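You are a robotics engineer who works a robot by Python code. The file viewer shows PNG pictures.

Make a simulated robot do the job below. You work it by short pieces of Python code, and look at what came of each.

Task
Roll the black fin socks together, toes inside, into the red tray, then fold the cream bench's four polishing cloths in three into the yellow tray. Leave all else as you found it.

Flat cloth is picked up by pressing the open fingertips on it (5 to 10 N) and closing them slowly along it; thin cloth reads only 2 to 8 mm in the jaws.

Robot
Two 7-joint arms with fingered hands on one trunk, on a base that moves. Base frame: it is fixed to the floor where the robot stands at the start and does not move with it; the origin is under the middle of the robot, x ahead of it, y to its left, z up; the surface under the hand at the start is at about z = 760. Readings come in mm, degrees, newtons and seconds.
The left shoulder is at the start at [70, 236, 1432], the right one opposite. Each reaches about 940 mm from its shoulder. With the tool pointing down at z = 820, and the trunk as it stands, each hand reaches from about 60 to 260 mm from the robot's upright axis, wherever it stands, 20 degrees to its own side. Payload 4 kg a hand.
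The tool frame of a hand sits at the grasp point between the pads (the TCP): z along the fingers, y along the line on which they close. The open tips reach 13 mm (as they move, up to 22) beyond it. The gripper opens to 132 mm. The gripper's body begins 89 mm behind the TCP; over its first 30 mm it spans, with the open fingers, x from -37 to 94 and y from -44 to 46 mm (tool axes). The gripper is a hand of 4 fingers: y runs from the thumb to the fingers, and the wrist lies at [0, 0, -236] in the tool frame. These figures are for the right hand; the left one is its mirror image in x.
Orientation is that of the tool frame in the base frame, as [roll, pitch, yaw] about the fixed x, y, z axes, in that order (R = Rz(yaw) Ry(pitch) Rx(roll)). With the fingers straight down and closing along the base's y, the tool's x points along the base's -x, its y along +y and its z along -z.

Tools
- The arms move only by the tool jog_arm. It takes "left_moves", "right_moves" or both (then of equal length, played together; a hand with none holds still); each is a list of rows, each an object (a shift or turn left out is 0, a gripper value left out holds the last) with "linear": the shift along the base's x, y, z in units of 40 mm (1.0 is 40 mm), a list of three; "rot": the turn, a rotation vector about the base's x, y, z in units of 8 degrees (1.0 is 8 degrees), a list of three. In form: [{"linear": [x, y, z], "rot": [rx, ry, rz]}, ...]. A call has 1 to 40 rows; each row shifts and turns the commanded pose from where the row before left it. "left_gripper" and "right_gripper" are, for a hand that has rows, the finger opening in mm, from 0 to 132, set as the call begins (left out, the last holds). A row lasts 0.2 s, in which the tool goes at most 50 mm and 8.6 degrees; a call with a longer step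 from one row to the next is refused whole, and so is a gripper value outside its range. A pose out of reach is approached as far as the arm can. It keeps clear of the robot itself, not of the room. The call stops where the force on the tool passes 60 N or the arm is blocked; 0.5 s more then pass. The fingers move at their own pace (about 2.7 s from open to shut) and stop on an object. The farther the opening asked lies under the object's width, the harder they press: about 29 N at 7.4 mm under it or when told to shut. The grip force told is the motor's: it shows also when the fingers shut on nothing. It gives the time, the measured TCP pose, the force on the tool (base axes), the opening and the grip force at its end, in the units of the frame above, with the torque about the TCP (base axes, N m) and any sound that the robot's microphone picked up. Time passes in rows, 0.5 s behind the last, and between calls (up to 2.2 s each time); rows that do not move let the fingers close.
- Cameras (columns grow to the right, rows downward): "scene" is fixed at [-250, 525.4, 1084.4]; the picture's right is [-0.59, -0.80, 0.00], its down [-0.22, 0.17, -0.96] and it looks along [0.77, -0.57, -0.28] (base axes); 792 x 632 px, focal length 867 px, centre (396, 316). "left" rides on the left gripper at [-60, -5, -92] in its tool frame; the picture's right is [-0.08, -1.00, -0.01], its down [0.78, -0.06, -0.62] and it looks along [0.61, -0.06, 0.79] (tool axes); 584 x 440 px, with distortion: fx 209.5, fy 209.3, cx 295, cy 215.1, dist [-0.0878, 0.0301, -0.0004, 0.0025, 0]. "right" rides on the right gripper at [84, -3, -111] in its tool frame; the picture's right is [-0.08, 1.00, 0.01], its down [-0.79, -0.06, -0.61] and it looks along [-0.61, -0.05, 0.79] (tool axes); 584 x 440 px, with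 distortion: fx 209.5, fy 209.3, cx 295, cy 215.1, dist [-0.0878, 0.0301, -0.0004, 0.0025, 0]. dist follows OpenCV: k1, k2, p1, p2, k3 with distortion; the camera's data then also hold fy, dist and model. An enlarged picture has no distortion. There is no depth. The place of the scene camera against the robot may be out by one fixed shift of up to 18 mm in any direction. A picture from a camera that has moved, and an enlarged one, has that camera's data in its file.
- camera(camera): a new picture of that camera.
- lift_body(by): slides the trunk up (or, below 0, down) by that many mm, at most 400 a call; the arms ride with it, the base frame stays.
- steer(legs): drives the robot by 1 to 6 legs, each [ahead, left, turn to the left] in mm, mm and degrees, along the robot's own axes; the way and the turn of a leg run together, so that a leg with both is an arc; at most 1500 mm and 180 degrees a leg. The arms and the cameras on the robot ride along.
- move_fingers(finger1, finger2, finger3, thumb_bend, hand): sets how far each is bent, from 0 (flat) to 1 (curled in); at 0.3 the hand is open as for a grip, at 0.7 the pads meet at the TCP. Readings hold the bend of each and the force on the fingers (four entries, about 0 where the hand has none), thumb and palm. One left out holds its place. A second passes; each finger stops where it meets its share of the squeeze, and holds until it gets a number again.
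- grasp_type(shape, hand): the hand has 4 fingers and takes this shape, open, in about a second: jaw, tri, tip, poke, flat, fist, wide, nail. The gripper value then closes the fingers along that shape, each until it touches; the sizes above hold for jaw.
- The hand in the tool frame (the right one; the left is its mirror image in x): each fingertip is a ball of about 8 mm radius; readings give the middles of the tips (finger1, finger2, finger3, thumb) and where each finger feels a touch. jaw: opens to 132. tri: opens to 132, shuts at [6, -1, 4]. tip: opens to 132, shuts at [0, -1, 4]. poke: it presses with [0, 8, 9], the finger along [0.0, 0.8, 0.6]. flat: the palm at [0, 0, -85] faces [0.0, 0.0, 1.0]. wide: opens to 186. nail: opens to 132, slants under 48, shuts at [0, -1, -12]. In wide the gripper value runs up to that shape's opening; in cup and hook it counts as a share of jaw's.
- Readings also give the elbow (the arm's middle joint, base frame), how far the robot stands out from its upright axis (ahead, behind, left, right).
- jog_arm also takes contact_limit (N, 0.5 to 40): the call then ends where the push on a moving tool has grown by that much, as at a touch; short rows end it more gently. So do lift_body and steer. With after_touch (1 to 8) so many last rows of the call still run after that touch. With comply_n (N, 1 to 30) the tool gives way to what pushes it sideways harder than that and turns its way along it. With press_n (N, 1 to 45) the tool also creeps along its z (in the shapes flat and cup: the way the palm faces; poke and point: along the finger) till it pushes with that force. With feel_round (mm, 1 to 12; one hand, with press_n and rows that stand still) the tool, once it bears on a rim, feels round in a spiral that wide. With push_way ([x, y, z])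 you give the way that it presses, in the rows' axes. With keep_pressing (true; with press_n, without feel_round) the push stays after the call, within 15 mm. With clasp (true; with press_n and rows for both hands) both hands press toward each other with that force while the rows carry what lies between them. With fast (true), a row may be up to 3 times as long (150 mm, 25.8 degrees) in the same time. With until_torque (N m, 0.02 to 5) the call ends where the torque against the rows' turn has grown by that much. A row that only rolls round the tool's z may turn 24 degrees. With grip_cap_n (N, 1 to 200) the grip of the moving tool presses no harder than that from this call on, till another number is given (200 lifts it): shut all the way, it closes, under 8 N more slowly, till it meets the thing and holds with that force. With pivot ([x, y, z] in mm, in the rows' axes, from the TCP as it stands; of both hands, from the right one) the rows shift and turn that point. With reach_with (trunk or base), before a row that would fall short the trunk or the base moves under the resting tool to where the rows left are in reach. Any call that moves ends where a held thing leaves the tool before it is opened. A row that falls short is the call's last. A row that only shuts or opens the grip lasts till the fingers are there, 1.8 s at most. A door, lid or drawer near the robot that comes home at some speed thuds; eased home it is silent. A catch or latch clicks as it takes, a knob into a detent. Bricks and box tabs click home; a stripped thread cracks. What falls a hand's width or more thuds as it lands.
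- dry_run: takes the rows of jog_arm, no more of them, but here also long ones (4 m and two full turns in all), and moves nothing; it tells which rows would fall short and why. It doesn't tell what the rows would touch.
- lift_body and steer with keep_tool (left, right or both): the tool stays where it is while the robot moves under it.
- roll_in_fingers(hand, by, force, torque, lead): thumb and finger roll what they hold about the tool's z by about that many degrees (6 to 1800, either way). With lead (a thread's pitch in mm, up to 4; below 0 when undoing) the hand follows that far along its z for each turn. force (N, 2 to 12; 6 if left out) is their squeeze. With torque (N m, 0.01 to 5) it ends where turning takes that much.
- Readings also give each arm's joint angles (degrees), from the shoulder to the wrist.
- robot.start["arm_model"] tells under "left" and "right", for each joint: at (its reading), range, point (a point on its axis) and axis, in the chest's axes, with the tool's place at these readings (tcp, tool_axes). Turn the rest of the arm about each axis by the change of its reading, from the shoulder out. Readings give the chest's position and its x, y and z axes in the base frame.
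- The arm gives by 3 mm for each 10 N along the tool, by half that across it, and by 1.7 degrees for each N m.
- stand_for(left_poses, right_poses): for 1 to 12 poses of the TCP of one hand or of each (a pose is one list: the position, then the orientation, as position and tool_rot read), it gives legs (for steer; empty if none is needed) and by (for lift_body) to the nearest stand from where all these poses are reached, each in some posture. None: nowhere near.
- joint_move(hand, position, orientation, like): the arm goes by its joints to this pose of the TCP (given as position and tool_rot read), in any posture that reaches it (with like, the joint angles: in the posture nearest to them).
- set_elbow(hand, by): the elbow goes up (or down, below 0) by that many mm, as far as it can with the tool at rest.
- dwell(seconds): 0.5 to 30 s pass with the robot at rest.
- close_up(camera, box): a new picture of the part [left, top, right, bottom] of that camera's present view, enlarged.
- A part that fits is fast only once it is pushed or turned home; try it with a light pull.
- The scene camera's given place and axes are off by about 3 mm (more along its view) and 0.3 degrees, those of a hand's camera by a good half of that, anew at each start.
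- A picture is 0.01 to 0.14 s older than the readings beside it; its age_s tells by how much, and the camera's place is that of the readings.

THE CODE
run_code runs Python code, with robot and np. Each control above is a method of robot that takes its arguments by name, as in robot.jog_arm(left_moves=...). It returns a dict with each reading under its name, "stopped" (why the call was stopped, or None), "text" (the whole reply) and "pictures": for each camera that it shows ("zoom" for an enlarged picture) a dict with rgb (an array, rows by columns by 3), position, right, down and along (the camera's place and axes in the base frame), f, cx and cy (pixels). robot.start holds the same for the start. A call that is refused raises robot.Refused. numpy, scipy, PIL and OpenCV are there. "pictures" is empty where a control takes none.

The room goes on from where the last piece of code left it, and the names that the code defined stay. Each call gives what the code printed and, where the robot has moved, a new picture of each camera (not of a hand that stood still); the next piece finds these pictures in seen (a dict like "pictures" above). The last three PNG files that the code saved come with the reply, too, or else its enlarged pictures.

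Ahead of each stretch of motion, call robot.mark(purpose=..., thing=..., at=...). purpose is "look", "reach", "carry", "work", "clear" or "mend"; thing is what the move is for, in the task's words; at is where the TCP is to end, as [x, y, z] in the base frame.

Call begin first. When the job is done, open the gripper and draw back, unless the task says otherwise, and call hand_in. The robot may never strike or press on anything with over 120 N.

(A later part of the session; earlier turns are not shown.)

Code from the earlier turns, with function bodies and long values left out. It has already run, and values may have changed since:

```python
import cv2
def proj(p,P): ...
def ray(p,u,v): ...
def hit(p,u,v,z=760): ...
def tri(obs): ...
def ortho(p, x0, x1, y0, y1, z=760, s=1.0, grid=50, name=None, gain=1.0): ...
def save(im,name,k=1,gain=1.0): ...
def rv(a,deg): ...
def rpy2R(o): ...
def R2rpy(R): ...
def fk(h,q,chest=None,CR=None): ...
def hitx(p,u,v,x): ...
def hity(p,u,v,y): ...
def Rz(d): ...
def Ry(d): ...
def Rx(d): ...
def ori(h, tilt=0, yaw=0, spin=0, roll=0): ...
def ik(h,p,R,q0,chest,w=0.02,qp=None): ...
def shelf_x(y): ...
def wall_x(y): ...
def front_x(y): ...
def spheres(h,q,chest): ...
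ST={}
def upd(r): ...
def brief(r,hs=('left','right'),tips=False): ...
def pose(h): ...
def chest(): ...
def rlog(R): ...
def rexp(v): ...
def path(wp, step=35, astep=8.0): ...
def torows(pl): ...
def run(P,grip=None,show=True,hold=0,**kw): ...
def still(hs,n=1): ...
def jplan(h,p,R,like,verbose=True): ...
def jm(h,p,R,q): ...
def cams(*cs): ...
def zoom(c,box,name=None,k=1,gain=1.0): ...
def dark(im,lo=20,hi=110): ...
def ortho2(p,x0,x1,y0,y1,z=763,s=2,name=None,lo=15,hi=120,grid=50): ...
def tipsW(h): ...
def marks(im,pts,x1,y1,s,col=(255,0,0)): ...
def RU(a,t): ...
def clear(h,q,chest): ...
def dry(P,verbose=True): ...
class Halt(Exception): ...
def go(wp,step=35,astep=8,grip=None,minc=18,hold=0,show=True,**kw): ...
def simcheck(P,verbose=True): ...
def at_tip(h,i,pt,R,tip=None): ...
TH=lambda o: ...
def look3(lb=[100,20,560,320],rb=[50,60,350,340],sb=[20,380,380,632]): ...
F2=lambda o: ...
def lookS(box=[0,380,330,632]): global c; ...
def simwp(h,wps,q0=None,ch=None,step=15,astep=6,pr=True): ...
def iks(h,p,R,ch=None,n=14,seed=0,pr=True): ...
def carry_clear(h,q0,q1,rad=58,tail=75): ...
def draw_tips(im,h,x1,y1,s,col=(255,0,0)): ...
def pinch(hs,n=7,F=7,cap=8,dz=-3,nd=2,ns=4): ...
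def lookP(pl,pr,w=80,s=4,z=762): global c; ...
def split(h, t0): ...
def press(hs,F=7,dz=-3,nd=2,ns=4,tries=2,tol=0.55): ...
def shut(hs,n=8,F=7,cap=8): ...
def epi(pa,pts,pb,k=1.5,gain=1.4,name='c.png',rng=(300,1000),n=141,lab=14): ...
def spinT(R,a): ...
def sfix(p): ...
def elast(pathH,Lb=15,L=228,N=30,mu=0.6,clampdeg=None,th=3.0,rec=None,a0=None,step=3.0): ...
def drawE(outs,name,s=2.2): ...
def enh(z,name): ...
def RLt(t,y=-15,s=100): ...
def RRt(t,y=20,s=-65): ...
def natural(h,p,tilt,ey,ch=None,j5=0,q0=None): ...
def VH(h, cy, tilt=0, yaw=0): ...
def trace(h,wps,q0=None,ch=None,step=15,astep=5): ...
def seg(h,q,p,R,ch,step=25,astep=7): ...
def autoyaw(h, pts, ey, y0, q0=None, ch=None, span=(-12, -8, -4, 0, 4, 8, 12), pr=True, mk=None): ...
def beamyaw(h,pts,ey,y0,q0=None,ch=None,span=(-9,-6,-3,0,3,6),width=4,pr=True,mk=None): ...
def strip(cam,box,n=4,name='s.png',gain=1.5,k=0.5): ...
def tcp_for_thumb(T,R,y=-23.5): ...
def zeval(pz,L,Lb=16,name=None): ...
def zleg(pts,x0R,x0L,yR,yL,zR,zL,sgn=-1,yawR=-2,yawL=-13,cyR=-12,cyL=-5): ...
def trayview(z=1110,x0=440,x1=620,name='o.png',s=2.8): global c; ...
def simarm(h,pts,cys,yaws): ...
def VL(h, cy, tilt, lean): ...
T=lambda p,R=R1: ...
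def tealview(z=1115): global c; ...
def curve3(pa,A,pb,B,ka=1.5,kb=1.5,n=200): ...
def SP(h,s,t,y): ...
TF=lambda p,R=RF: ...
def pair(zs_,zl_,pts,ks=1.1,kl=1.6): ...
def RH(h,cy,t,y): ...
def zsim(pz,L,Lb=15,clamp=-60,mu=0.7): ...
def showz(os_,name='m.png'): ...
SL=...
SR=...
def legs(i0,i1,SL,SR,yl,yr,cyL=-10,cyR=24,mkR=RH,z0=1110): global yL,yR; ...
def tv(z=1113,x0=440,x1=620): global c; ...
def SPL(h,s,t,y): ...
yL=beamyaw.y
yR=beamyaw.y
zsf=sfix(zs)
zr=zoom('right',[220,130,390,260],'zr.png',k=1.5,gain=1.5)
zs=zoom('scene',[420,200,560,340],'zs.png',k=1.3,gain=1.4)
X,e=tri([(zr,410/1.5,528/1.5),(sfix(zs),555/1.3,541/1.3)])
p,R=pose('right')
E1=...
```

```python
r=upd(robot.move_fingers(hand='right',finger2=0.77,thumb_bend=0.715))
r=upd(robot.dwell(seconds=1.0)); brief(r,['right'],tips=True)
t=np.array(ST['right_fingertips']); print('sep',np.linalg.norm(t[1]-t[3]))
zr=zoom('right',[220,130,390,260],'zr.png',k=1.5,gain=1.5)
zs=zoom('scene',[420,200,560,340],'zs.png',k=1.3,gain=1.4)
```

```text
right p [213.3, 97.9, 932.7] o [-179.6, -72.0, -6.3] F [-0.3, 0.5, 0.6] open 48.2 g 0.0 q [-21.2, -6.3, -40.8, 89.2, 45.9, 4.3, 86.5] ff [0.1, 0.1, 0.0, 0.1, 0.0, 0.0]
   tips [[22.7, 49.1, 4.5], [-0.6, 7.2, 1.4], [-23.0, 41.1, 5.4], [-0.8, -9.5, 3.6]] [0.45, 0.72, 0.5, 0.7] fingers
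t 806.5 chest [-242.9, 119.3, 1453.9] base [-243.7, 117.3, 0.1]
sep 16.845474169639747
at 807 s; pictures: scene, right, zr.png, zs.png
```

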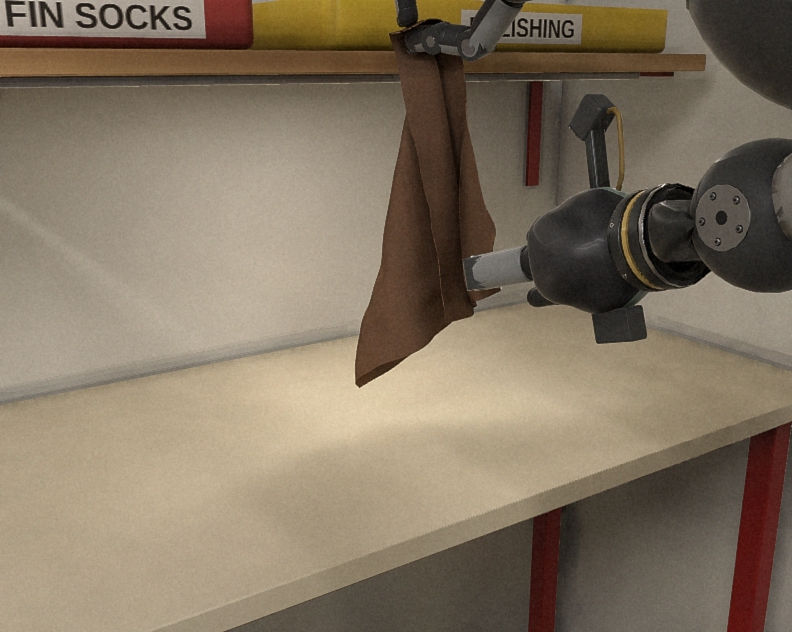

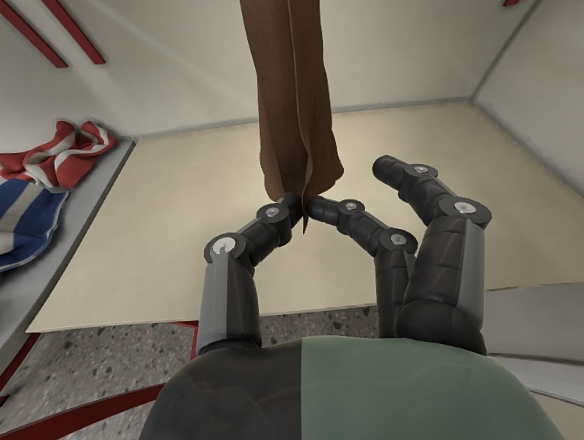

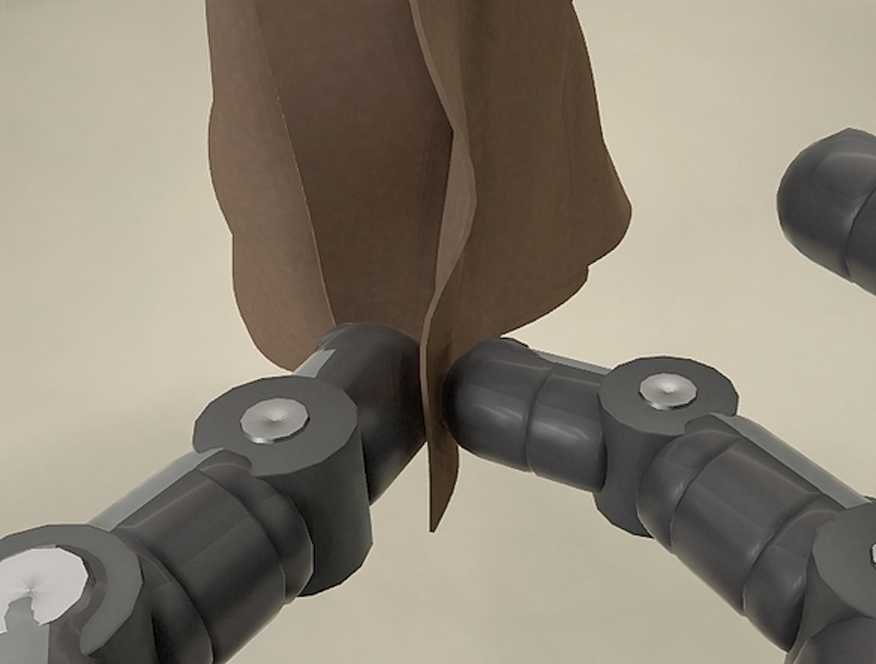

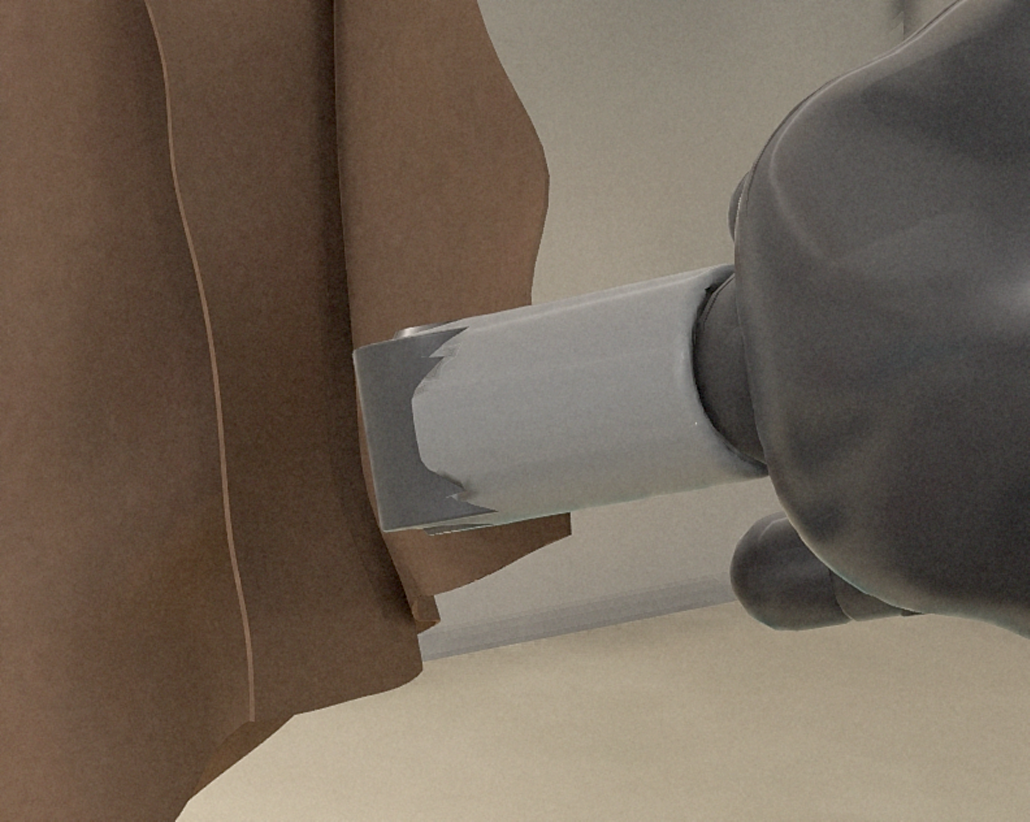

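```python
pL,RL=pose('left'); pR,RR=pose('right')
print(np.linalg.norm(pL-pR))
for cy in (-10,-20):
  for y in (-14,-8,0,3): print('L',cy,y,np.degrees(np.linalg.norm(rlog(VH('left',cy,60,y)@RL.T))).round(1))
W=beamyaw('right',[((222,35,950),-25,70),((235,-35,1005),-50,68),((255,-70,1075),-68,66)],-200,-6,mk=SP,span=(-6,-3,0,3,6,9))
print(beamyaw.q,beamyaw.y)
```

```text
188.80948069416425
L -10 -14 26.9
L -10 -8 27.2
L -10 0 29.6
L -10 3 30.9
L -20 -14 35.6
L -20 -8 36.7
L -20 0 39.5
L -20 3 40.9
right [222.  35. 950.] 70 3 [-20.  12. -42. 103.  40. -10.  68.] 0.0 -171 -86 -171 (99, 'fore-rwall')
right [ 235.  -35. 1005.] 68 -3 [-20.  20. -40. 116.  46. -22.  42.] 0.0 -214 -186 -214 (56, 'fore-rwall')
right [ 255.  -70. 1075.] 66 -9 [-16.  18. -38. 126.  56. -35.  12.] 0.0 -214 -204 -204 (66, 'fore-rwall')
[-15.7  17.8 -38.3 126.5  55.7 -34.9  12.4] -9
at 807 s; pictures: none, as the robot has not moved
```

```python
print(yL,yR)
def mkspread(yl_end,yr_end,yawL,yawR,sR,sL):
    WR=[((222,35,950),SP('right',-22,70,0)),((238,-30,1000),SP('right',-45,68,0)),((262,yr_end+5,1065),SP('right',sR+6,66,yawR)),((270,yr_end,1100),SP('right',sR,66,yawR))]
    WL=[((287,115,1105),SPL('left',-74,61,0)),((283,118,1105),SPL('left',-77,62,-5)),((280,yl_end,1108),SPL('left',-sL+2,63,yawL+3)),((278,yl_end,1110),SPL('left',-sL,64,yawL))]
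    return {'left':WL,'right':WR}
for args in [(120,-70,-14,2,-68,82),(120,-70,-10,0,-64,76),(115,-75,-16,-3,-66,80)]:
    wp=mkspread(*args); print(args)
    P=path(wp,25,7); print(simcheck(P))
    print([round(np.linalg.norm(a[0]-b[0])) for a,b in zip(P['left'],P['right'])])
    print(trace('right',wp['right'])); print(trace('left',wp['left']))
```

```text
-7 6
(120, -70, -14, 2, -68, 82)
left rows 14 end q [  4.  14. -57. 122.  52. -48.  -3.] maxerr 0.0 min clear (71, 'fore-scenecam', 14)
right rows 14 end q [-14.  32. -35. 131.  39. -43.  29.] maxerr 0.0 min clear (-14, 'fore-rwall', 14)
arm-arm 19 ('cam', 'cam', 11) start 41
-14
[189, 186, 184, 184, 186, 183, 181, 183, 187, 185, 185, 187, 191, 190, 190]
[(array([-21.,   9., -41., 102.,  42.,  -9.,  69.]), np.float64(0.0), -153, -77, -153), (array([-20.,  21., -39., 116.,  42., -22.,  49.]), np.float64(0.0), -223, -165, -223), (array([-16.,  31., -36., 127.,  38., -37.,  36.]), np.float64(0.0), -277, -232, -277), (array([-14.,  32., -35., 131.,  39., -43.,  29.]), np.float64(0.0), -284, -279, -284)]
[(array([  4.,  -3., -57., 113.,  75., -42., -13.]), np.float64(0.0), 313, 313, 313), (array([  3.,   3., -57., 116.,  68., -45., -11.]), np.float64(0.0), 330, 349, 349), (array([  3.,  10., -57., 120.,  58., -48.,  -6.]), np.float64(0.0), 370, 392, 392), (array([  3.,  14., -57., 122.,  52., -48.,  -3.]), np.float64(0.0), 415, 415, 415)]
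(120, -70, -10, 0, -64, 76)
left rows 14 end q [  3.  10. -57. 120.  60. -46.  -4.] maxerr 0.0 min clear (88, 'fore-scenecam', 14)
right rows 14 end q [-14.  28. -35. 131.  42. -42.  28.] maxerr 0.0 min clear (5, 'fore-rwall', 14)
arm-arm 17 ('cam', 'cam', 11) start 41
-1
[189, 186, 184, 184, 186, 183, 181, 183, 187, 185, 185, 187, 191, 190, 190]
[(array([-21.,   9., -41., 102.,  42.,  -9.,  69.]), np.float64(0.0), -153, -77, -153), (array([-20.,  21., -39., 116.,  42., -22.,  49.]), np.float64(0.0), -223, -165, -223), (array([-16.,  27., -36., 126.,  41., -37.,  37.]), np.float64(0.0), -260, -229, -260), (array([-14.,  28., -35., 131.,  42., -42.,  28.]), np.float64(0.0), -265, -262, -265)]
[(array([  4.,  -3., -57., 113.,  75., -42., -13.]), np.float64(0.0), 313, 313, 313), (array([  3.,   3., -57., 116.,  68., -45., -11.]), np.float64(0.0), 330, 349, 349), (array([  2.,   6., -57., 118.,  65., -45.,  -6.]), np.float64(0.0), 363, 363, 363), (array([  2.,   9., -57., 120.,  60., -46.,  -4.]), np.float64(0.0), 386, 386, 386)]
(115, -75, -16, -3, -66, 80)
left rows 14 end q [  3.  15. -56. 122.  48. -49.   2.] maxerr 0.0 min clear (67, 'fore-scenecam', 14)
right rows 14 end q [-14.  25. -36. 130.  47. -42.  22.] maxerr 0.0 min clear (22, 'fore-rwall', 14)
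arm-arm 16 ('cam', 'cam', 11) start 41
-1
[189, 186, 184, 184, 186, 183, 181, 183, 187, 185, 185, 187, 191, 190, 190]
[(array([-21.,   9., -41., 102.,  42.,  -9.,  69.]), np.float64(0.0), -153, -77, -153), (array([-20.,  21., -39., 116.,  42., -22.,  49.]), np.float64(0.0), -223, -165, -223), (array([-16.,  25., -36., 126.,  45., -36.,  31.]), np.float64(0.0), -246, -228, -246), (array([-14.,  25., -36., 130.,  47., -42.,  22.]), np.float64(0.0), -248, -247, -248)]
[(array([  4.,  -3., -57., 113.,  75., -42., -13.]), np.float64(0.0), 313, 313, 313), (array([  3.,   3., -57., 116.,  68., -45., -11.]), np.float64(0.0), 330, 349, 349), (array([  3.,  11., -56., 120.,  54., -49.,  -2.]), np.float64(0.0), 373, 397, 397), (array([  3.,  15., -56., 122.,  48., -49.,   2.]), np.float64(0.0), 420, 420, 420)]
at 807 s; pictures: none, as the robot has not moved
```

```python
def camgap(pl,Rl,pr,Rr):
    a=np.array(pl)+Rl@np.array([-64,-5,-97.]); b=np.array(pr)+Rr@np.array([86,-3,-114.]); return round(np.linalg.norm(a-b)-44),(a-b).round()
for t in (66,45):
  for yl,sl in ((-7,86),(-7,93),(-7,100),(-14,86),(-14,95)):
    print(t,'L yaw',yl,'spin',sl,[ (yr,sr,camgap((278,95,1110),SPL('left',-sl,t,yl),(270,-100,1100),SP('right',sr,t,yr))[0]) for yr,sr in ((-6,-60),(-6,-70),(0,-60),(0,-70),(0,-80),(4,-70))])
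```

```text
66 L yaw -7 spin 86 [(-6, -60, 23), (-6, -70, 12), (0, -60, 30), (0, -70, 20), (0, -80, 15), (4, -70, 27)]
66 L yaw -7 spin 93 [(-6, -60, 29), (-6, -70, 16), (0, -60, 35), (0, -70, 24), (0, -80, 16), (4, -70, 30)]
66 L yaw -7 spin 100 [(-6, -60, 35), (-6, -70, 21), (0, -60, 40), (0, -70, 29), (0, -80, 20), (4, -70, 35)]
66 L yaw -14 spin 86 [(-6, -60, 35), (-6, -70, 23), (0, -60, 42), (0, -70, 32), (0, -80, 26), (4, -70, 38)]
66 L yaw -14 spin 95 [(-6, -60, 41), (-6, -70, 29), (0, -60, 48), (0, -70, 36), (0, -80, 29), (4, -70, 43)]
45 L yaw -7 spin 86 [(-6, -60, 27), (-6, -70, 14), (0, -60, 29), (0, -70, 18), (0, -80, 12), (4, -70, 22)]
45 L yaw -7 spin 93 [(-6, -60, 32), (-6, -70, 19), (0, -60, 34), (0, -70, 22), (0, -80, 14), (4, -70, 25)]
45 L yaw -7 spin 100 [(-6, -60, 39), (-6, -70, 25), (0, -60, 40), (0, -70, 27), (0, -80, 18), (4, -70, 30)]
45 L yaw -14 spin 86 [(-6, -60, 37), (-6, -70, 25), (0, -60, 39), (0, -70, 28), (0, -80, 21), (4, -70, 31)]
45 L yaw -14 spin 95 [(-6, -60, 45), (-6, -70, 32), (0, -60, 46), (0, -70, 34), (0, -80, 26), (4, -70, 37)]
at 807 s; pictures: none, as the robot has not moved
```

```python
WR=[((222,35,950),SP('right',-20,70,-2)),((238,-28,1000),SP('right',-40,68,-3)),((260,-62,1062),SP('right',-54,66,-4)),((270,-68,1100),SP('right',-61,66,-4))]
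WL=[((287,115,1105),SPL('left',-76,61,0)),((283,120,1105),SPL('left',-81,62,-5)),((280,124,1106),SPL('left',-86,63,-9)),((278,124,1108),SPL('left',-88,64,-11))]
wp={'left':WL,'right':WR}
P=path(wp,22,6); print(simcheck(P)); print(dry(P))
print([round(np.linalg.norm(a[0]-b[0])) for a,b in zip(P['left'],P['right'])])
print(trace('right',wp['right'])); print(trace('left',wp['left']))
```

```text
left rows 14 end q [  4.  13. -59. 120.  59. -47. -12.] maxerr 0.0 min clear (80, 'fore-scenecam', 14)
right rows 14 end q [-14.  21. -35. 130.  49. -41.  22.] maxerr 0.0 min clear (44, 'fore-rwall', 13)
arm-arm 10 ('cam', 'cam', 11) start 41
-1
True
[189, 186, 184, 184, 186, 183, 181, 183, 187, 185, 186, 188, 192, 191, 192]
[(array([-21.,   7., -41., 102.,  43.,  -8.,  70.]), np.float64(0.0), -140, -74, -140), (array([-20.,  17., -39., 115.,  44., -21.,  51.]), np.float64(0.0), -199, -150, -199), (array([-17.,  21., -36., 125.,  46., -35.,  34.]), np.float64(0.0), -225, -205, -225), (array([-14.,  21., -36., 130.,  49., -41.,  22.]), np.float64(0.0), -226, -226, -226)]
[(array([  4.,  -2., -57., 112.,  75., -42., -15.]), np.float64(0.0), 302, 314, 314), (array([  4.,   4., -58., 116.,  68., -45., -15.]), np.float64(0.0), 333, 353, 353), (array([  4.,  10., -58., 119.,  62., -47., -14.]), np.float64(0.0), 370, 388, 388), (array([  4.,  13., -59., 120.,  59., -47., -12.]), np.float64(0.0), 404, 404, 404)]
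at 810 s; pictures: scene
```

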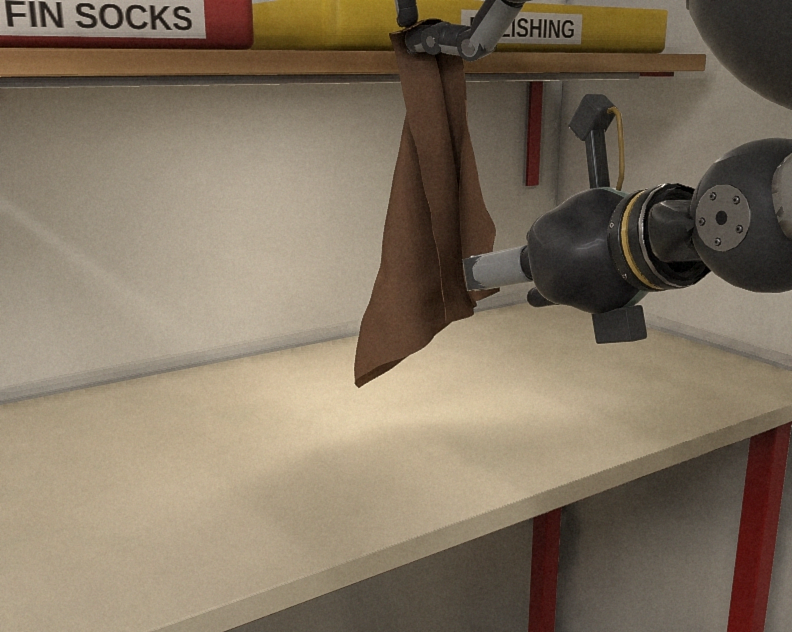

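```python
WR=[((222,35,950),SP('right',-14,70,-2)),((236,-28,1000),SP('right',-26,68,-2)),((256,-62,1062),SP('right',-40,66,-3)),((270,-68,1104),SP('right',-59,66,-4))]
WL=[((287,115,1105),SPL('left',-78,61,-1)),((283,120,1105),SPL('left',-84,62,-7)),((280,124,1106),SPL('left',-88,63,-10)),((278,124,1108),SPL('left',-88,64,-11))]
wp={'left':WL,'right':WR}
P=path(wp,22,6); W=simcheck(P); print(W)
print([camgap(a[0],a[1],b[0],b[1])[0] for a,b in zip(P['left'],P['right'])])
print(trace('right',wp['right'])); print(trace('left',wp['left']))
if W>=18:
    robot.mark(purpose='work',thing='brown polishing cloth, spread between both hands',at=[270,-68,1104])
    r=go(wp,step=22,astep=6,hold=5)
    for h in ('left','right'):
        t=np.array(ST[h+'_fingertips']); print(h,'sep',np.linalg.norm(t[1]-t[3]).round(1))
```

```text
left rows 15 end q [  4.  12. -59. 120.  58. -47. -12.] maxerr 0.0 min clear (80, 'fore-scenecam', 15)
right rows 15 end q [-14.  20. -35. 130.  48. -41.  23.] maxerr 0.0 min clear (48, 'fore-rwall', 12)
arm-arm 22 ('cam', 'cam', 9) start 41
-1
[113, 96, 80, 67, 51, 38, 30, 28, 23, 22, 27, 35, 33, 32, 32, 33]
[(array([-22.,   7., -40., 102.,  42.,  -7.,  75.]), np.float64(0.0), -136, -74, -136), (array([-22.,  16., -36., 115.,  41., -20.,  65.]), np.float64(0.0), -195, -146, -195), (array([-19.,  20., -34., 126.,  43., -34.,  48.]), np.float64(0.0), -221, -201, -221), (array([-14.,  20., -35., 130.,  48., -41.,  23.]), np.float64(0.0), -222, -221, -221)]
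[(array([  4.,  -1., -57., 113.,  74., -43., -16.]), np.float64(0.0), 305, 320, 320), (array([  4.,   6., -58., 117.,  66., -47., -15.]), np.float64(0.0), 335, 366, 366), (array([  4.,  11., -58., 120.,  60., -48., -14.]), np.float64(0.0), 380, 395, 395), (array([  4.,  12., -58., 120.,  58., -47., -12.]), np.float64(0.0), 404, 404, 404)]
at 810 s; pictures: none, as the robot has not moved
```

```python
WR=[((222,35,950),SP('right',-11,70,-2)),((234,-29,1000),SP('right',-20,68,-2)),((254,-63,1062),SP('right',-36,66,-3)),((270,-68,1104),SP('right',-59,66,-4))]
WL=[((287,115,1105),SPL('left',-78,61,-1)),((283,121,1105),SPL('left',-84,62,-8)),((280,124,1106),SPL('left',-88,63,-10)),((278,124,1108),SPL('left',-88,64,-11))]
wp={'left':WL,'right':WR}
P=path(wp,22,6); W=simcheck(P); print(W)
print([camgap(a[0],a[1],b[0],b[1])[0] for a,b in zip(P['left'],P['right'])])
print([round(np.linalg.norm(a[0]-b[0])) for a,b in zip(P['left'],P['right'])])
if W>=18:
    robot.mark(purpose='work',thing='brown polishing cloth, spread between both hands',at=[270,-68,1104])
    r=go(wp,step=22,astep=6,hold=5)
    for h in ('left','right'):
        t=np.array(ST[h+'_fingertips']); print(h,'sep',np.linalg.norm(t[1]-t[3]).round(1), ST.get(h+'_elbow'))
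```

```text
left rows 15 end q [  4.  12. -58. 120.  58. -47. -12.] maxerr 0.0 min clear (80, 'fore-scenecam', 15)
right rows 15 end q [-14.  20. -34. 130.  48. -41.  23.] maxerr 0.0 min clear (50, 'fore-rwall', 12)
arm-arm 30 ('cam', 'cam', 9) start 41
50
[113, 95, 79, 66, 51, 39, 33, 35, 31, 30, 34, 41, 38, 35, 34, 33]
[189, 185, 184, 186, 183, 183, 185, 190, 188, 188, 190, 194, 193, 192, 192, 192]
left rows 15 end q [  4.  12. -58. 120.  58. -47. -12.] maxerr 0.0 min clear (80, 'fore-scenecam', 15)
right rows 15 end q [-14.  20. -34. 130.  48. -41.  23.] maxerr 0.0 min clear (50, 'fore-rwall', 12)
arm-arm 30 ('cam', 'cam', 9) start 41
left p [278.4, 123.0, 1108.2] o [116.0, 2.0, 79.8] F [0.3, 0.5, 0.1] open 49.0 g 0.1 q [-1.8, 8.0, -52.2, 121.2, 53.0, -44.7, -16.2] ff [0.0, 0.0, 0.0, 0.1, 0.0, 0.0]
right p [269.4, -67.6, 1104.5] o [117.6, -28.4, 71.9] F [-0.5, 0.3, 0.5] open 48.4 g 0.1 q [-14.7, 19.3, -34.3, 130.7, 48.4, -41.3, 22.3] ff [0.0, 0.1, 0.0, 0.0, 0.0, 0.0]
t 815.4 chest [-242.8, 118.8, 1453.4] base [-243.7, 117.3, 0.1]
left sep 17.3 [-166.1, 379.1, 1105.8]
right sep 17.0 [-235.0, -214.9, 1124.0]
at 815 s; pictures: scene, right, left
```

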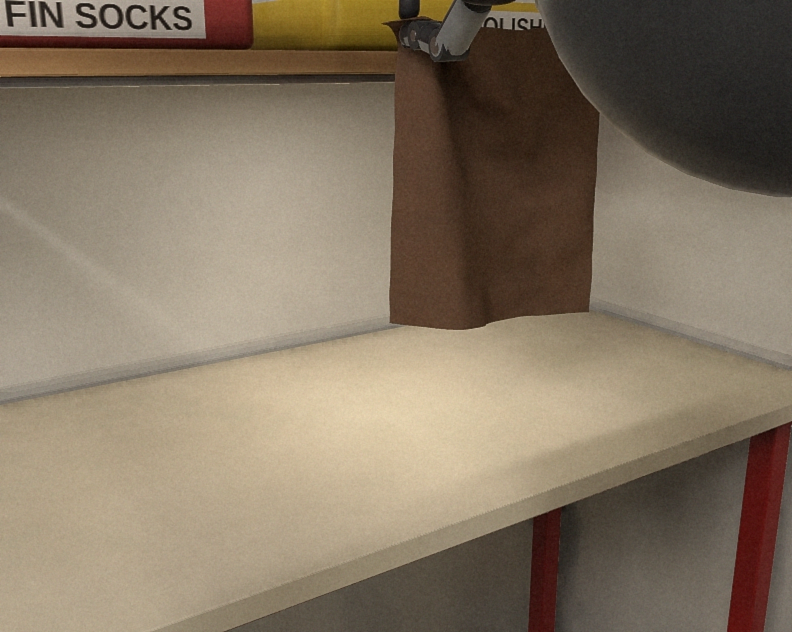

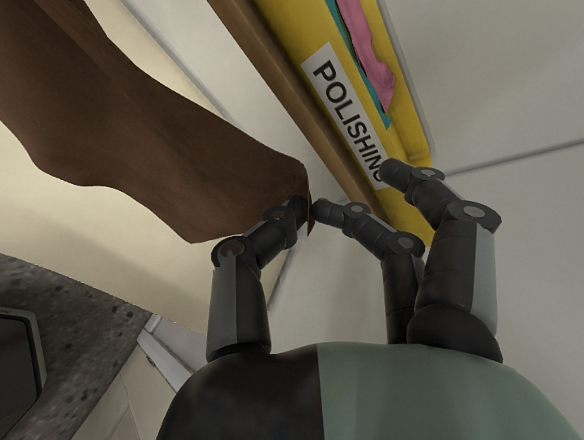

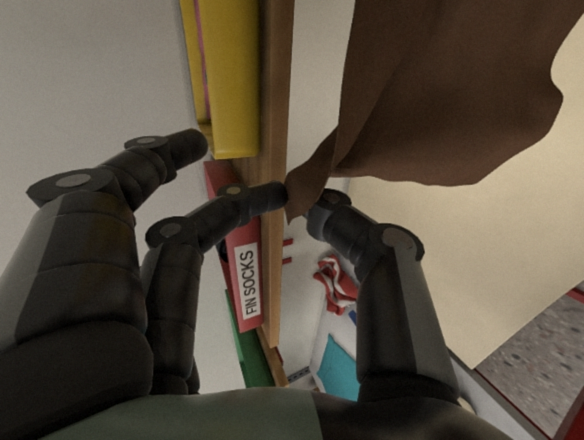

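```python
c=cams('scene','left','right')
zs=zoom('scene',[360,0,640,350],'zs.png',k=1.3,gain=1.5)
zl=zoom('left',[250,0,584,260],'zl.png',k=1.6,gain=1.8)
zr=zoom('right',[0,0,340,270],'zr.png',k=1.6,gain=1.8)
```

```text
at 820 s; pictures: zs.png, zl.png, zr.png
```

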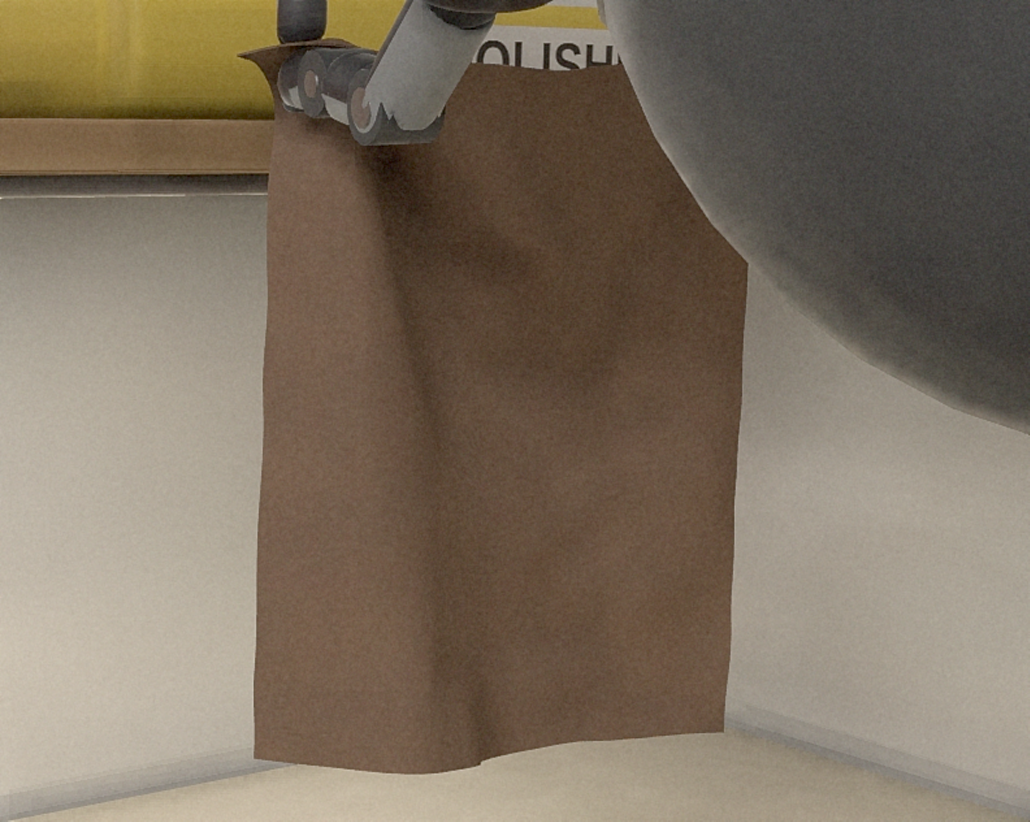

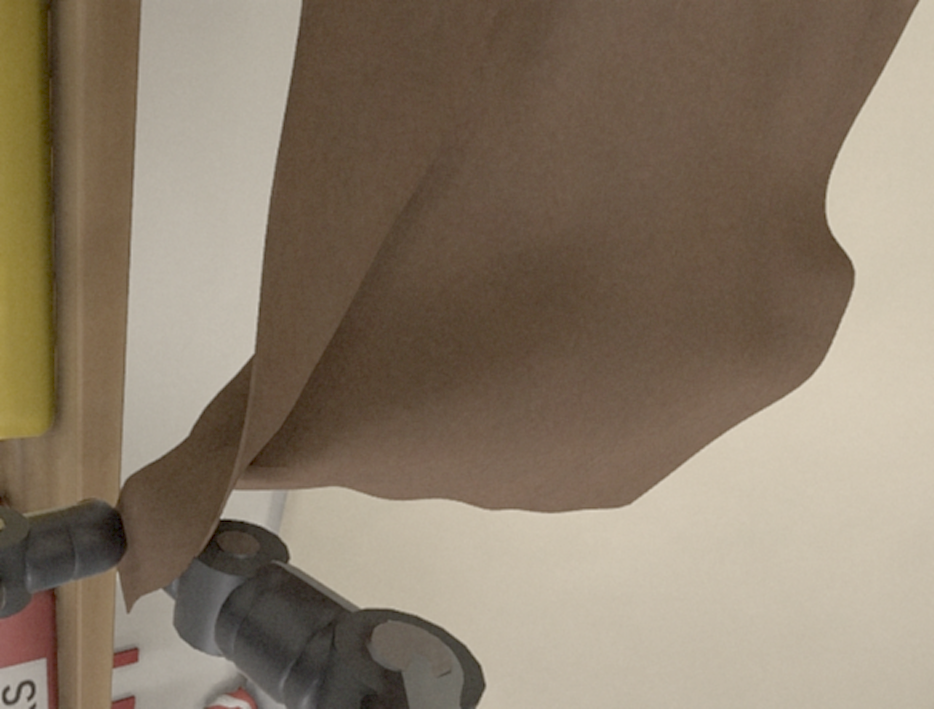

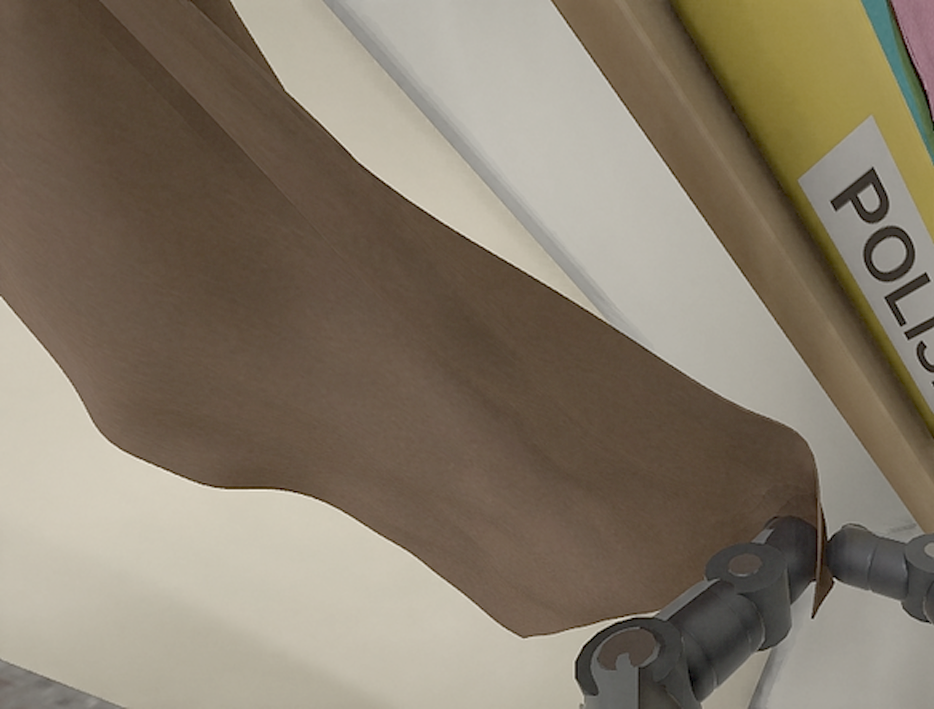

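```python
o=pair(zs,zl,{'BL':((254,758),(632,504))},ks=1.3,kl=1.6)
o2=pair(zs,zr,{'BR':((724,732),(525,637))},ks=1.3,kl=1.6)
print('top edge'); Et=curve3(sfix(zs),[(480,64),(520,68),(560,71),(620,65)],zl,[(240,470),(252,380),(262,280),(275,170),(290,80),(302,0)],ka=1.3,kb=1.6)
print('bottom'); Eb=curve3(sfix(zs),[(300,765),(360,771),(420,774),(480,765),(530,750),(580,742)],zl,[(632,504),(700,450),(810,378),(840,320),(855,272),(826,215),(835,160),(870,85),(918,0)],ka=1.3,kb=1.6)
print('left side'); El=curve3(sfix(zs),[(274,125),(268,220),(264,380),(257,560),(254,700)],zl,[(235,488),(330,487),(400,498),(500,510),(570,513),(632,504)],ka=1.3,kb=1.6)
print(tipsW('left').round(),tipsW('right').round())
```

```text
BL [276. 143. 888.] [3.6 3.6]
BR [274. -83. 861.] [0.8 0.8]
top edge
[ 239.   88. 1109.] 0.0
[ 240.   70. 1109.] 0.0
[ 240.   53. 1108.] 0.0
[ 226.   50. 1113.] 7.2
bottom
[270. 132. 887.] 0.2
[261. 113. 883.] 0.0
[251.  96. 882.] 0.0
[249.  71. 881.] 0.1
[270.  26. 873.] 0.0
[270.   0. 872.] 0.1
left side
[ 288.  121. 1084.] 10.7
[ 301.  122. 1062.] 0.2
[ 296.  128. 1012.] 0.1
[286. 138. 954.] 0.1
[281. 143. 909.] 0.0
[[ 301.   97. 1151.]
 [ 281.  122. 1114.]
 [ 304.  143. 1141.]
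 [ 278.  123. 1097.]] [[ 295.  -76. 1152.]
 [ 272.  -71. 1110.]
 [ 281. -110. 1123.]
 [ 270.  -63. 1095.]]
at 820 s; pictures: none, as the robot has not moved
```

```python
o=pair(zs,zl,{'tipL':((237,55),(130,610))},ks=1.3,kl=1.6)
p,R=pose('left'); print('tipL tool',(R.T@(o['tipL']-p)).round(1))
zs2=zoom('scene',[370,0,500,100],'zs2.png',k=1.2,gain=1.8)
zl2=zoom('left',[265,100,385,240],'zl2.png',k=1.5,gain=2.0)
save(c['right']['rgb'],'r.png',k=1.5,gain=1.7)
print(SL,SR)
```

```text
tipL [ 284.  145. 1108.] [4.8 4.8]
tipL tool [22.2  0.8  1. ]
[(513, 232, 71), (519, 218, 70), (558, 180, 66), (581, 137, 61), (562, 126, 59), (516, 97, 55), (499, 64, 50), (526, 66, 48), (560, 48, 44), (573, 27, 41)] [(512, 218, 71), (518, 204, 70), (554, 166, 66), (578, 123, 61), (560, 112, 59), (516, 85, 55), (497, 52, 50), (520, 54, 48), (546, 42, 44), (559, 27, 41)]
at 823 s; pictures: zs2.png, zl2.png, r.png
```

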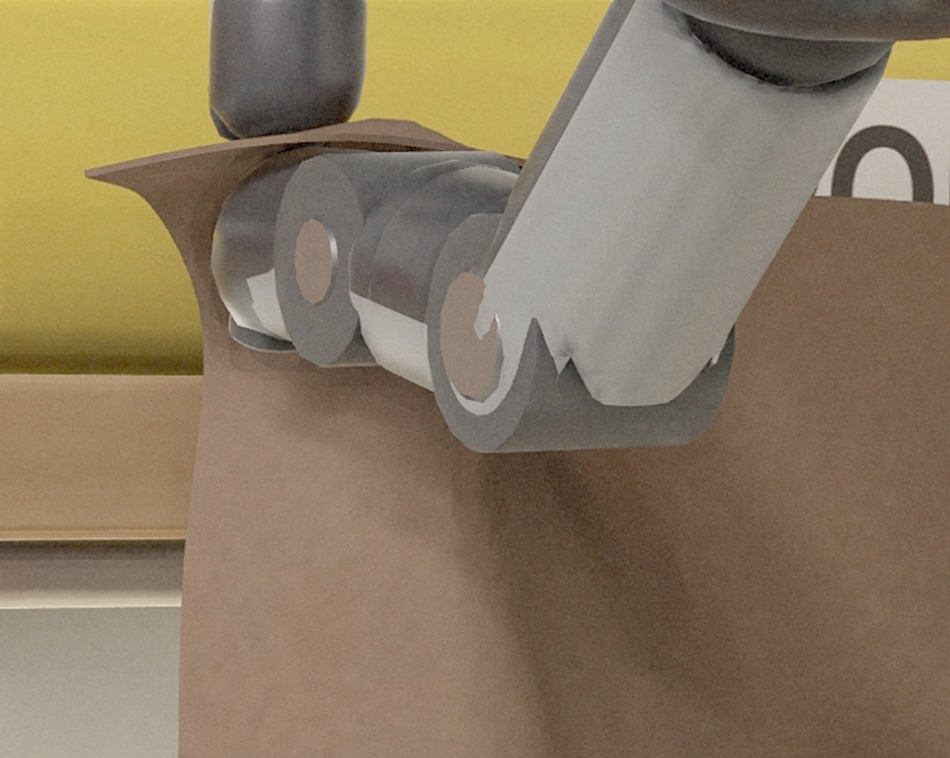

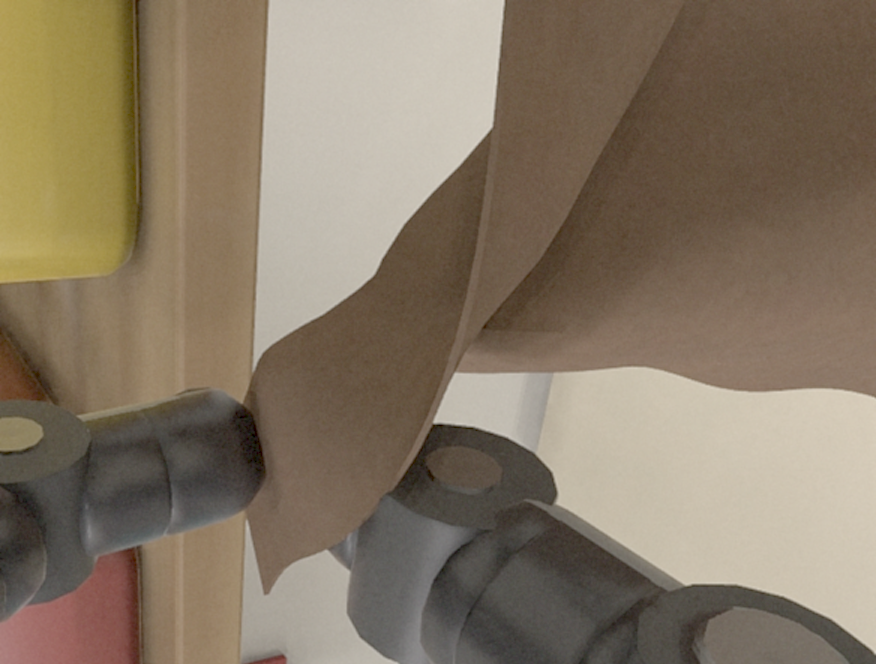

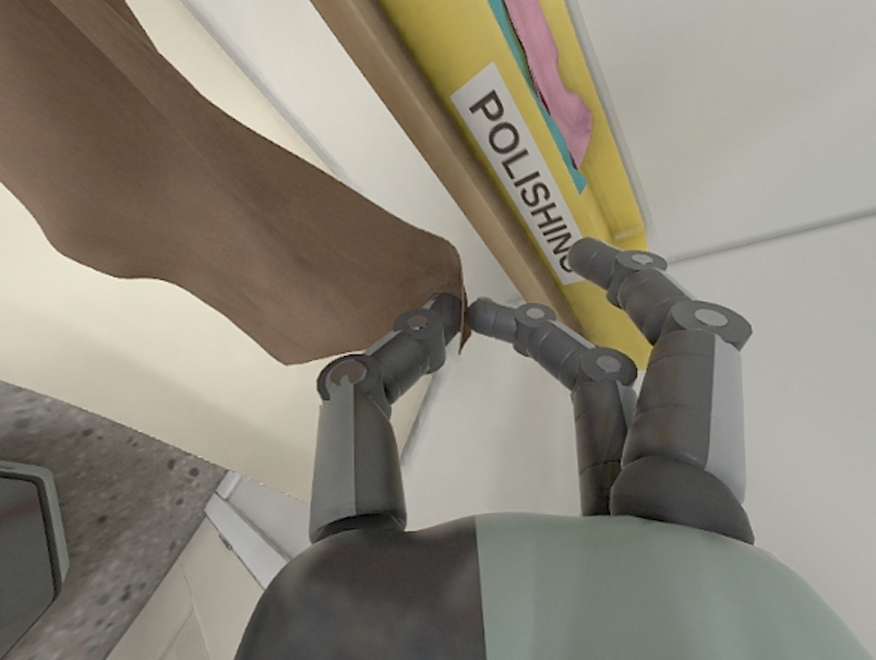

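```python
z2=sfix(zs2); T=tipsW('left')
print(proj(z2,T[[1,3]])*1.2, 'px per mm',z2['f']*1.2/np.linalg.norm(T[1]-z2['position']))
im=cv2.resize(zs2['rgb'],None,fx=1.2,fy=1.2).copy(); im=(255*(im/255.)**(1/1.8)).astype(np.uint8)
rr=int(8*z2['f']*1.2/((T[1]-z2['position'])@z2['along']))
for u,v in proj(z2,T[[1,3]])*1.2: cv2.circle(im,(int(u),int(v)),rr,(255,0,0),1)
save(im,'a.png')
```

```text
[[299.1 155.9]
 [315.5 332.4]] px per mm 9.499682766350048
at 823 s; pictures: a.png
```

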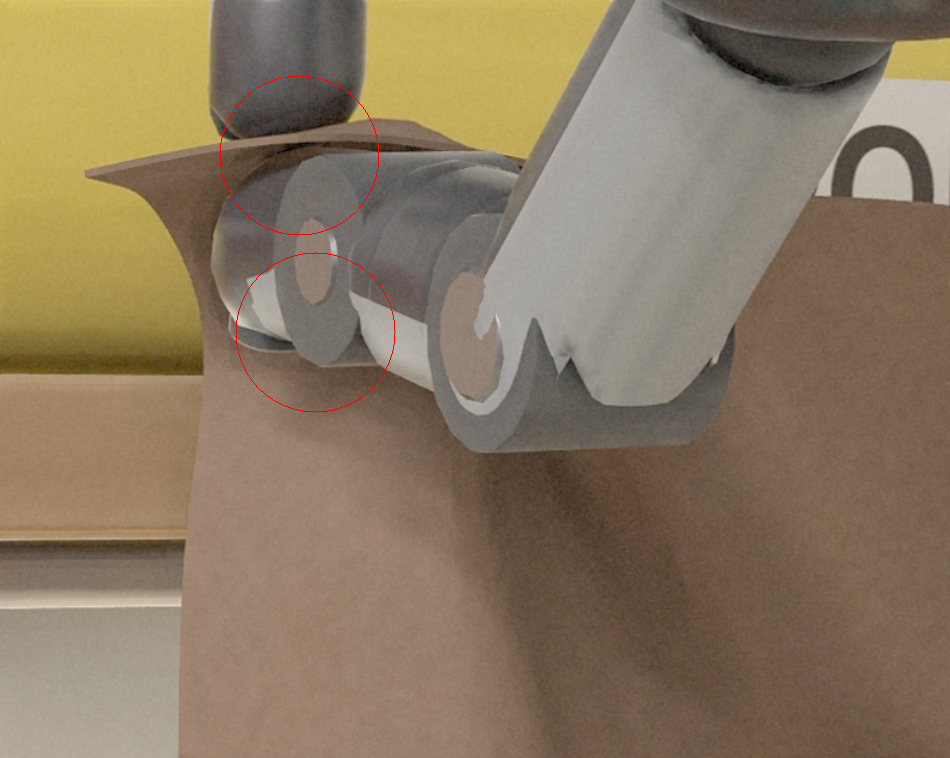

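```python
import time
t0=time.time()
for S,L in ((SL,228),(SL,238),(SR,214),(SR,224)):
    pz=[(S[0][0],S[0][1]+15)]+[(x,h) for x,h,t in S]
    print(L,end=' '); zsim(pz,L)
print(time.time()-t0)
```

```text
228 edge 504 fold1 581 fold2 516 hand (573, 27) top 17
238 edge 504 fold1 589 fold2 517 hand (573, 27) top 16
214 edge 503 fold1 580 fold2 511 hand (559, 27) top 18
224 edge 503 fold1 585 fold2 512 hand (559, 27) top 18
2.4688503742218018
at 823 s; pictures: none, as the robot has not moved
```

```python
SLb=[(424,232,70),(430,217,69),(470,179,64),(497,136,58),(478,125,55),(430,96,49),(408,63,43),(436,65,39),(470,47,34),(484,26,30)]
SRb=[(416,250,70),(422,235,69),(464,194,64),(492,147,58),(472,135,55),(422,101,49),(399,65,43),(429,67,39),(466,48,34),(481,26,30)]
for S,Ls in ((SLb,(222,228,236)),(SRb,(236,244,250))):
  for L in Ls:
    pz=[(S[0][0],S[0][1]+15)]+[(x,h) for x,h,t in S]
    print(L,end=' '); o=zsim(pz,L)
import matplotlib
```

```text
222 edge 419 fold1 493 fold2 428 hand (484, 26) top 17
228 edge 414 fold1 495 fold2 427 hand (484, 26) top 16
236 edge 413 fold1 498 fold2 428 hand (484, 26) top 16
236 edge 410 fold1 489 fold2 421 hand (481, 26) top 17
244 edge 414 fold1 497 fold2 422 hand (481, 26) top 16
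250 edge 407 fold1 497 fold2 422 hand (481, 26) top 16
Traceback (most recent call last):
  File "code381", line 7, in <module>
    import matplotlib
ModuleNotFoundError: No module named 'matplotlib'
at 823 s; pictures: none, as the robot has not moved
```

```python
SLb=[(430,232,70),(436,217,69),(473,179,64),(498,136,58),(478,125,55),(430,96,49),(407,63,43),(435,65,39),(469,47,34),(483,26,30)]
SRb=[(419,250,70),(425,235,69),(465,194,64),(492,147,58),(472,135,55),(422,101,49),(398,65,43),(428,67,39),(465,48,34),(480,26,30)]
z0=1113
upR=[((288,-92,1215),66),((318,-112,1310),73),((342,-124,1388),78),((412,-126,1394),77)]
upL=[((296,108,1200),66),((326,94,1292),73),((350,84,1370),78),((423,82,1376),77)]
for cyR in (-25,-35):
    print('cyR',cyR)
    ptsR=[(p,cyR,t) for p,t in upR]+[((x,-126,z0+h),cyR,t) for x,h,t in SRb]
    WRall=beamyaw('right',ptsR,-215,-4,span=(-6,-3,0,3))
ptsL=[(p,-5,t) for p,t in upL]+[((x,82,z0+h),-5,t) for x,h,t in SLb]
WLall=beamyaw('left',ptsL,360,-11,span=(-3,0,3,6))
print([camgap(a[0],a[1],b[0],b[1])[0] for a,b in zip(WLall,WRall)])
```

```text
cyR -25
right [ 288.  -92. 1215.] 66 -1 [ -4.  20. -29. 142.  52. -63.   4.] 0.0 -222 -219 -220 (50, 'fore-rwall')
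right [ 318. -112. 1310.] 73 -4 [ 14.   3. -25. 143.  83. -66. -44.] 0.8 -207 -123 -123 (147, 'fore-rwall')
right [ 342. -124. 1388.] 78 -1 [ 26.  23. -30. 142.  77. -79. -16.] 1.4 -240 -55 -240 (30, 'fore-rwall')
right [ 412. -126. 1394.] 77 -4 [ 28.  -0. -13. 128.  56. -73. -24.] 0.1 -182 -108 -108 (162, 'fore-rwall')
right [ 419. -126. 1363.] 70 -4 [ 31.  11. -21. 124.  65. -81. -19.] 0.0 -173 -144 -173 (97, 'fore-rwall')
right [ 425. -126. 1348.] 69 -7 [ 34.  18. -30. 122.  70. -80. -15.] 0.0 -210 -210 -210 (60, 'fore-rwall')
right [ 465. -126. 1307.] 64 -13 [ 38.  17. -35. 109.  71. -79. -14.] 0.0 -210 -204 -204 (66, 'fore-rwall')
right [ 492. -126. 1260.] 58 -13 [ 34.   8. -23. 102.  58. -75. -13.] 0.0 -174 -151 -151 (119, 'fore-rwall')
right [ 472. -126. 1248.] 55 -16 [ 38.  18. -37. 103.  67. -84.  -8.] 0.0 -208 -208 -208 (62, 'fore-rwall')
right [ 422. -126. 1214.] 49 -13 [ 35.  25. -41. 111.  70. -93.  -4.] 0.0 -245 -222 -245 (25, 'fore-rwall')
right [ 398. -126. 1178.] 43 -10 [ 30.  23. -36. 112.  71. -96.  -8.] 0.0 -242 -237 -237 (33, 'fore-rwall')
right [ 428. -126. 1180.] 39 -10 [ 34.  18. -32. 103.  69. -98. -12.] 0.0 -222 -208 -208 (62, 'fore-rwall')
right [ 465. -126. 1161.] 34 -16 [ 39.  12. -30.  89.  65. -96. -14.] 0.0 -192 -174 -174 (64, 'palm-tray')
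right [ 480. -126. 1139.] 30 -16 [ 40.   7. -24.  81.  61. -94. -16.] 0.0 -145 -145 -145 (46, 'palm-tray')
cyR -35
right [ 288.  -92. 1215.] 66 -1 [ -5.  18. -28. 142.  51. -63.  13.] 0.0 -218 -213 -213 (57, 'fore-rwall')
right [ 318. -112. 1310.] 73 -4 [ 14.   3. -25. 143.  83. -66. -34.] 0.8 -204 -123 -123 (147, 'fore-rwall')
right [ 342. -124. 1388.] 78 -1 [ 26.  23. -30. 142.  77. -79.  -6.] 1.4 -240 -55 -240 (30, 'fore-rwall')
right [ 412. -126. 1394.] 77 -4 [ 28.  -0. -13. 128.  56. -73. -14.] 0.1 -182 -108 -108 (162, 'fore-rwall')
right [ 419. -126. 1363.] 70 -4 [ 31.  11. -21. 124.  65. -81.  -9.] 0.0 -173 -144 -173 (97, 'fore-rwall')
right [ 425. -126. 1348.] 69 -7 [ 34.  18. -30. 122.  70. -80.  -5.] 0.0 -210 -210 -210 (60, 'fore-rwall')
right [ 465. -126. 1307.] 64 -13 [ 38.  17. -35. 109.  71. -79.  -4.] 0.0 -210 -204 -204 (66, 'fore-rwall')
right [ 492. -126. 1260.] 58 -13 [ 34.   8. -23. 102.  58. -75.  -3.] 0.0 -174 -151 -151 (119, 'fore-rwall')
right [ 472. -126. 1248.] 55 -16 [ 38.  18. -37. 103.  67. -84.   2.] 0.0 -208 -208 -208 (62, 'fore-rwall')
right [ 422. -126. 1214.] 49 -13 [ 35.  25. -41. 111.  70. -93.   6.] 0.0 -245 -222 -245 (25, 'fore-rwall')
right [ 398. -126. 1178.] 43 -10 [ 30.  23. -36. 112.  71. -96.   2.] 0.0 -242 -237 -237 (33, 'fore-rwall')
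right [ 428. -126. 1180.] 39 -10 [ 34.  18. -32. 103.  69. -98.  -2.] 0.0 -222 -208 -208 (62, 'fore-rwall')
right [ 465. -126. 1161.] 34 -16 [ 39.  12. -30.  89.  65. -96.  -4.] 0.0 -192 -174 -174 (64, 'palm-tray')
right [ 480. -126. 1139.] 30 -16 [ 40.   7. -24.  81.  61. -94.  -6.] 0.0 -145 -145 -145 (46, 'palm-tray')
left [ 296.  108. 1200.] 66 -14 [  5.  -1. -50. 127.  62. -54. -28.] 0.0 322 367 322 (149, 'fore-scenecam')
left [ 326.   94. 1292.] 73 -17 [ 13.  -7. -47. 128.  62. -59. -30.] 0.0 291 314 291 (195, 'palm-tray')
left [ 350.   84. 1370.] 78 -20 [ 23.  -9. -44. 127.  58. -65. -25.] 0.0 278 282 279 (238, 'palm-tray')
left [ 423.   82. 1376.] 77 -23 [ 26.  -9. -26. 116.   8. -66.  16.] 0.1 281 286 286 (219, 'palm-tray')
left [ 430.   82. 1345.] 70 -17 [ 36.   2. -41. 112.  23. -74.  18.] 0.0 320 348 348 (200, 'palm-tray')
left [ 436.   82. 1330.] 69 -14 [ 40.   6. -47. 110.  28. -74.  20.] 0.0 368 368 368 (186, 'palm-tray')
left [ 473.   82. 1292.] 64 -8 [ 45.   5. -51.  99.  29. -75.  20.] 0.0 360 366 360 (152, 'palm-tray')
left [ 498.   82. 1249.] 58 -8 [ 42.  -1. -43.  90.  22. -73.  18.] 0.0 329 344 329 (119, 'palm-tray')
left [ 478.   82. 1238.] 55 -5 [ 44.   2. -49.  92.  25. -79.  20.] 0.0 341 341 341 (113, 'palm-tray')
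left [ 430.   82. 1209.] 49 -2 [ 44.   5. -56.  97.  28. -89.  24.] 0.0 350 358 358 (97, 'palm-tray')
left [ 407.   82. 1176.] 43 -2 [ 40.   4. -54.  97.  28. -92.  22.] 0.0 352 355 352 (78, 'palm-tray')
left [ 435.   82. 1178.] 39 1 [ 42.  -1. -49.  89.  25. -93.  18.] 0.0 322 322 322 (76, 'palm-tray')
left [ 469.   82. 1160.] 34 4 [ 45.  -7. -42.  76.  22. -91.  15.] 0.0 288 305 288 (63, 'palm-tray')
left [ 483.   82. 1139.] 30 4 [ 47.  -9. -34.  69.  -7. -89.  36.] 0.3 283 283 283 (46, 'palm-tray')
[59, 61, 75, 70, 63, 53, 35, 35, 29, 30, 34, 35, 30, 32]
at 823 s; pictures: none, as the robot has not moved
```

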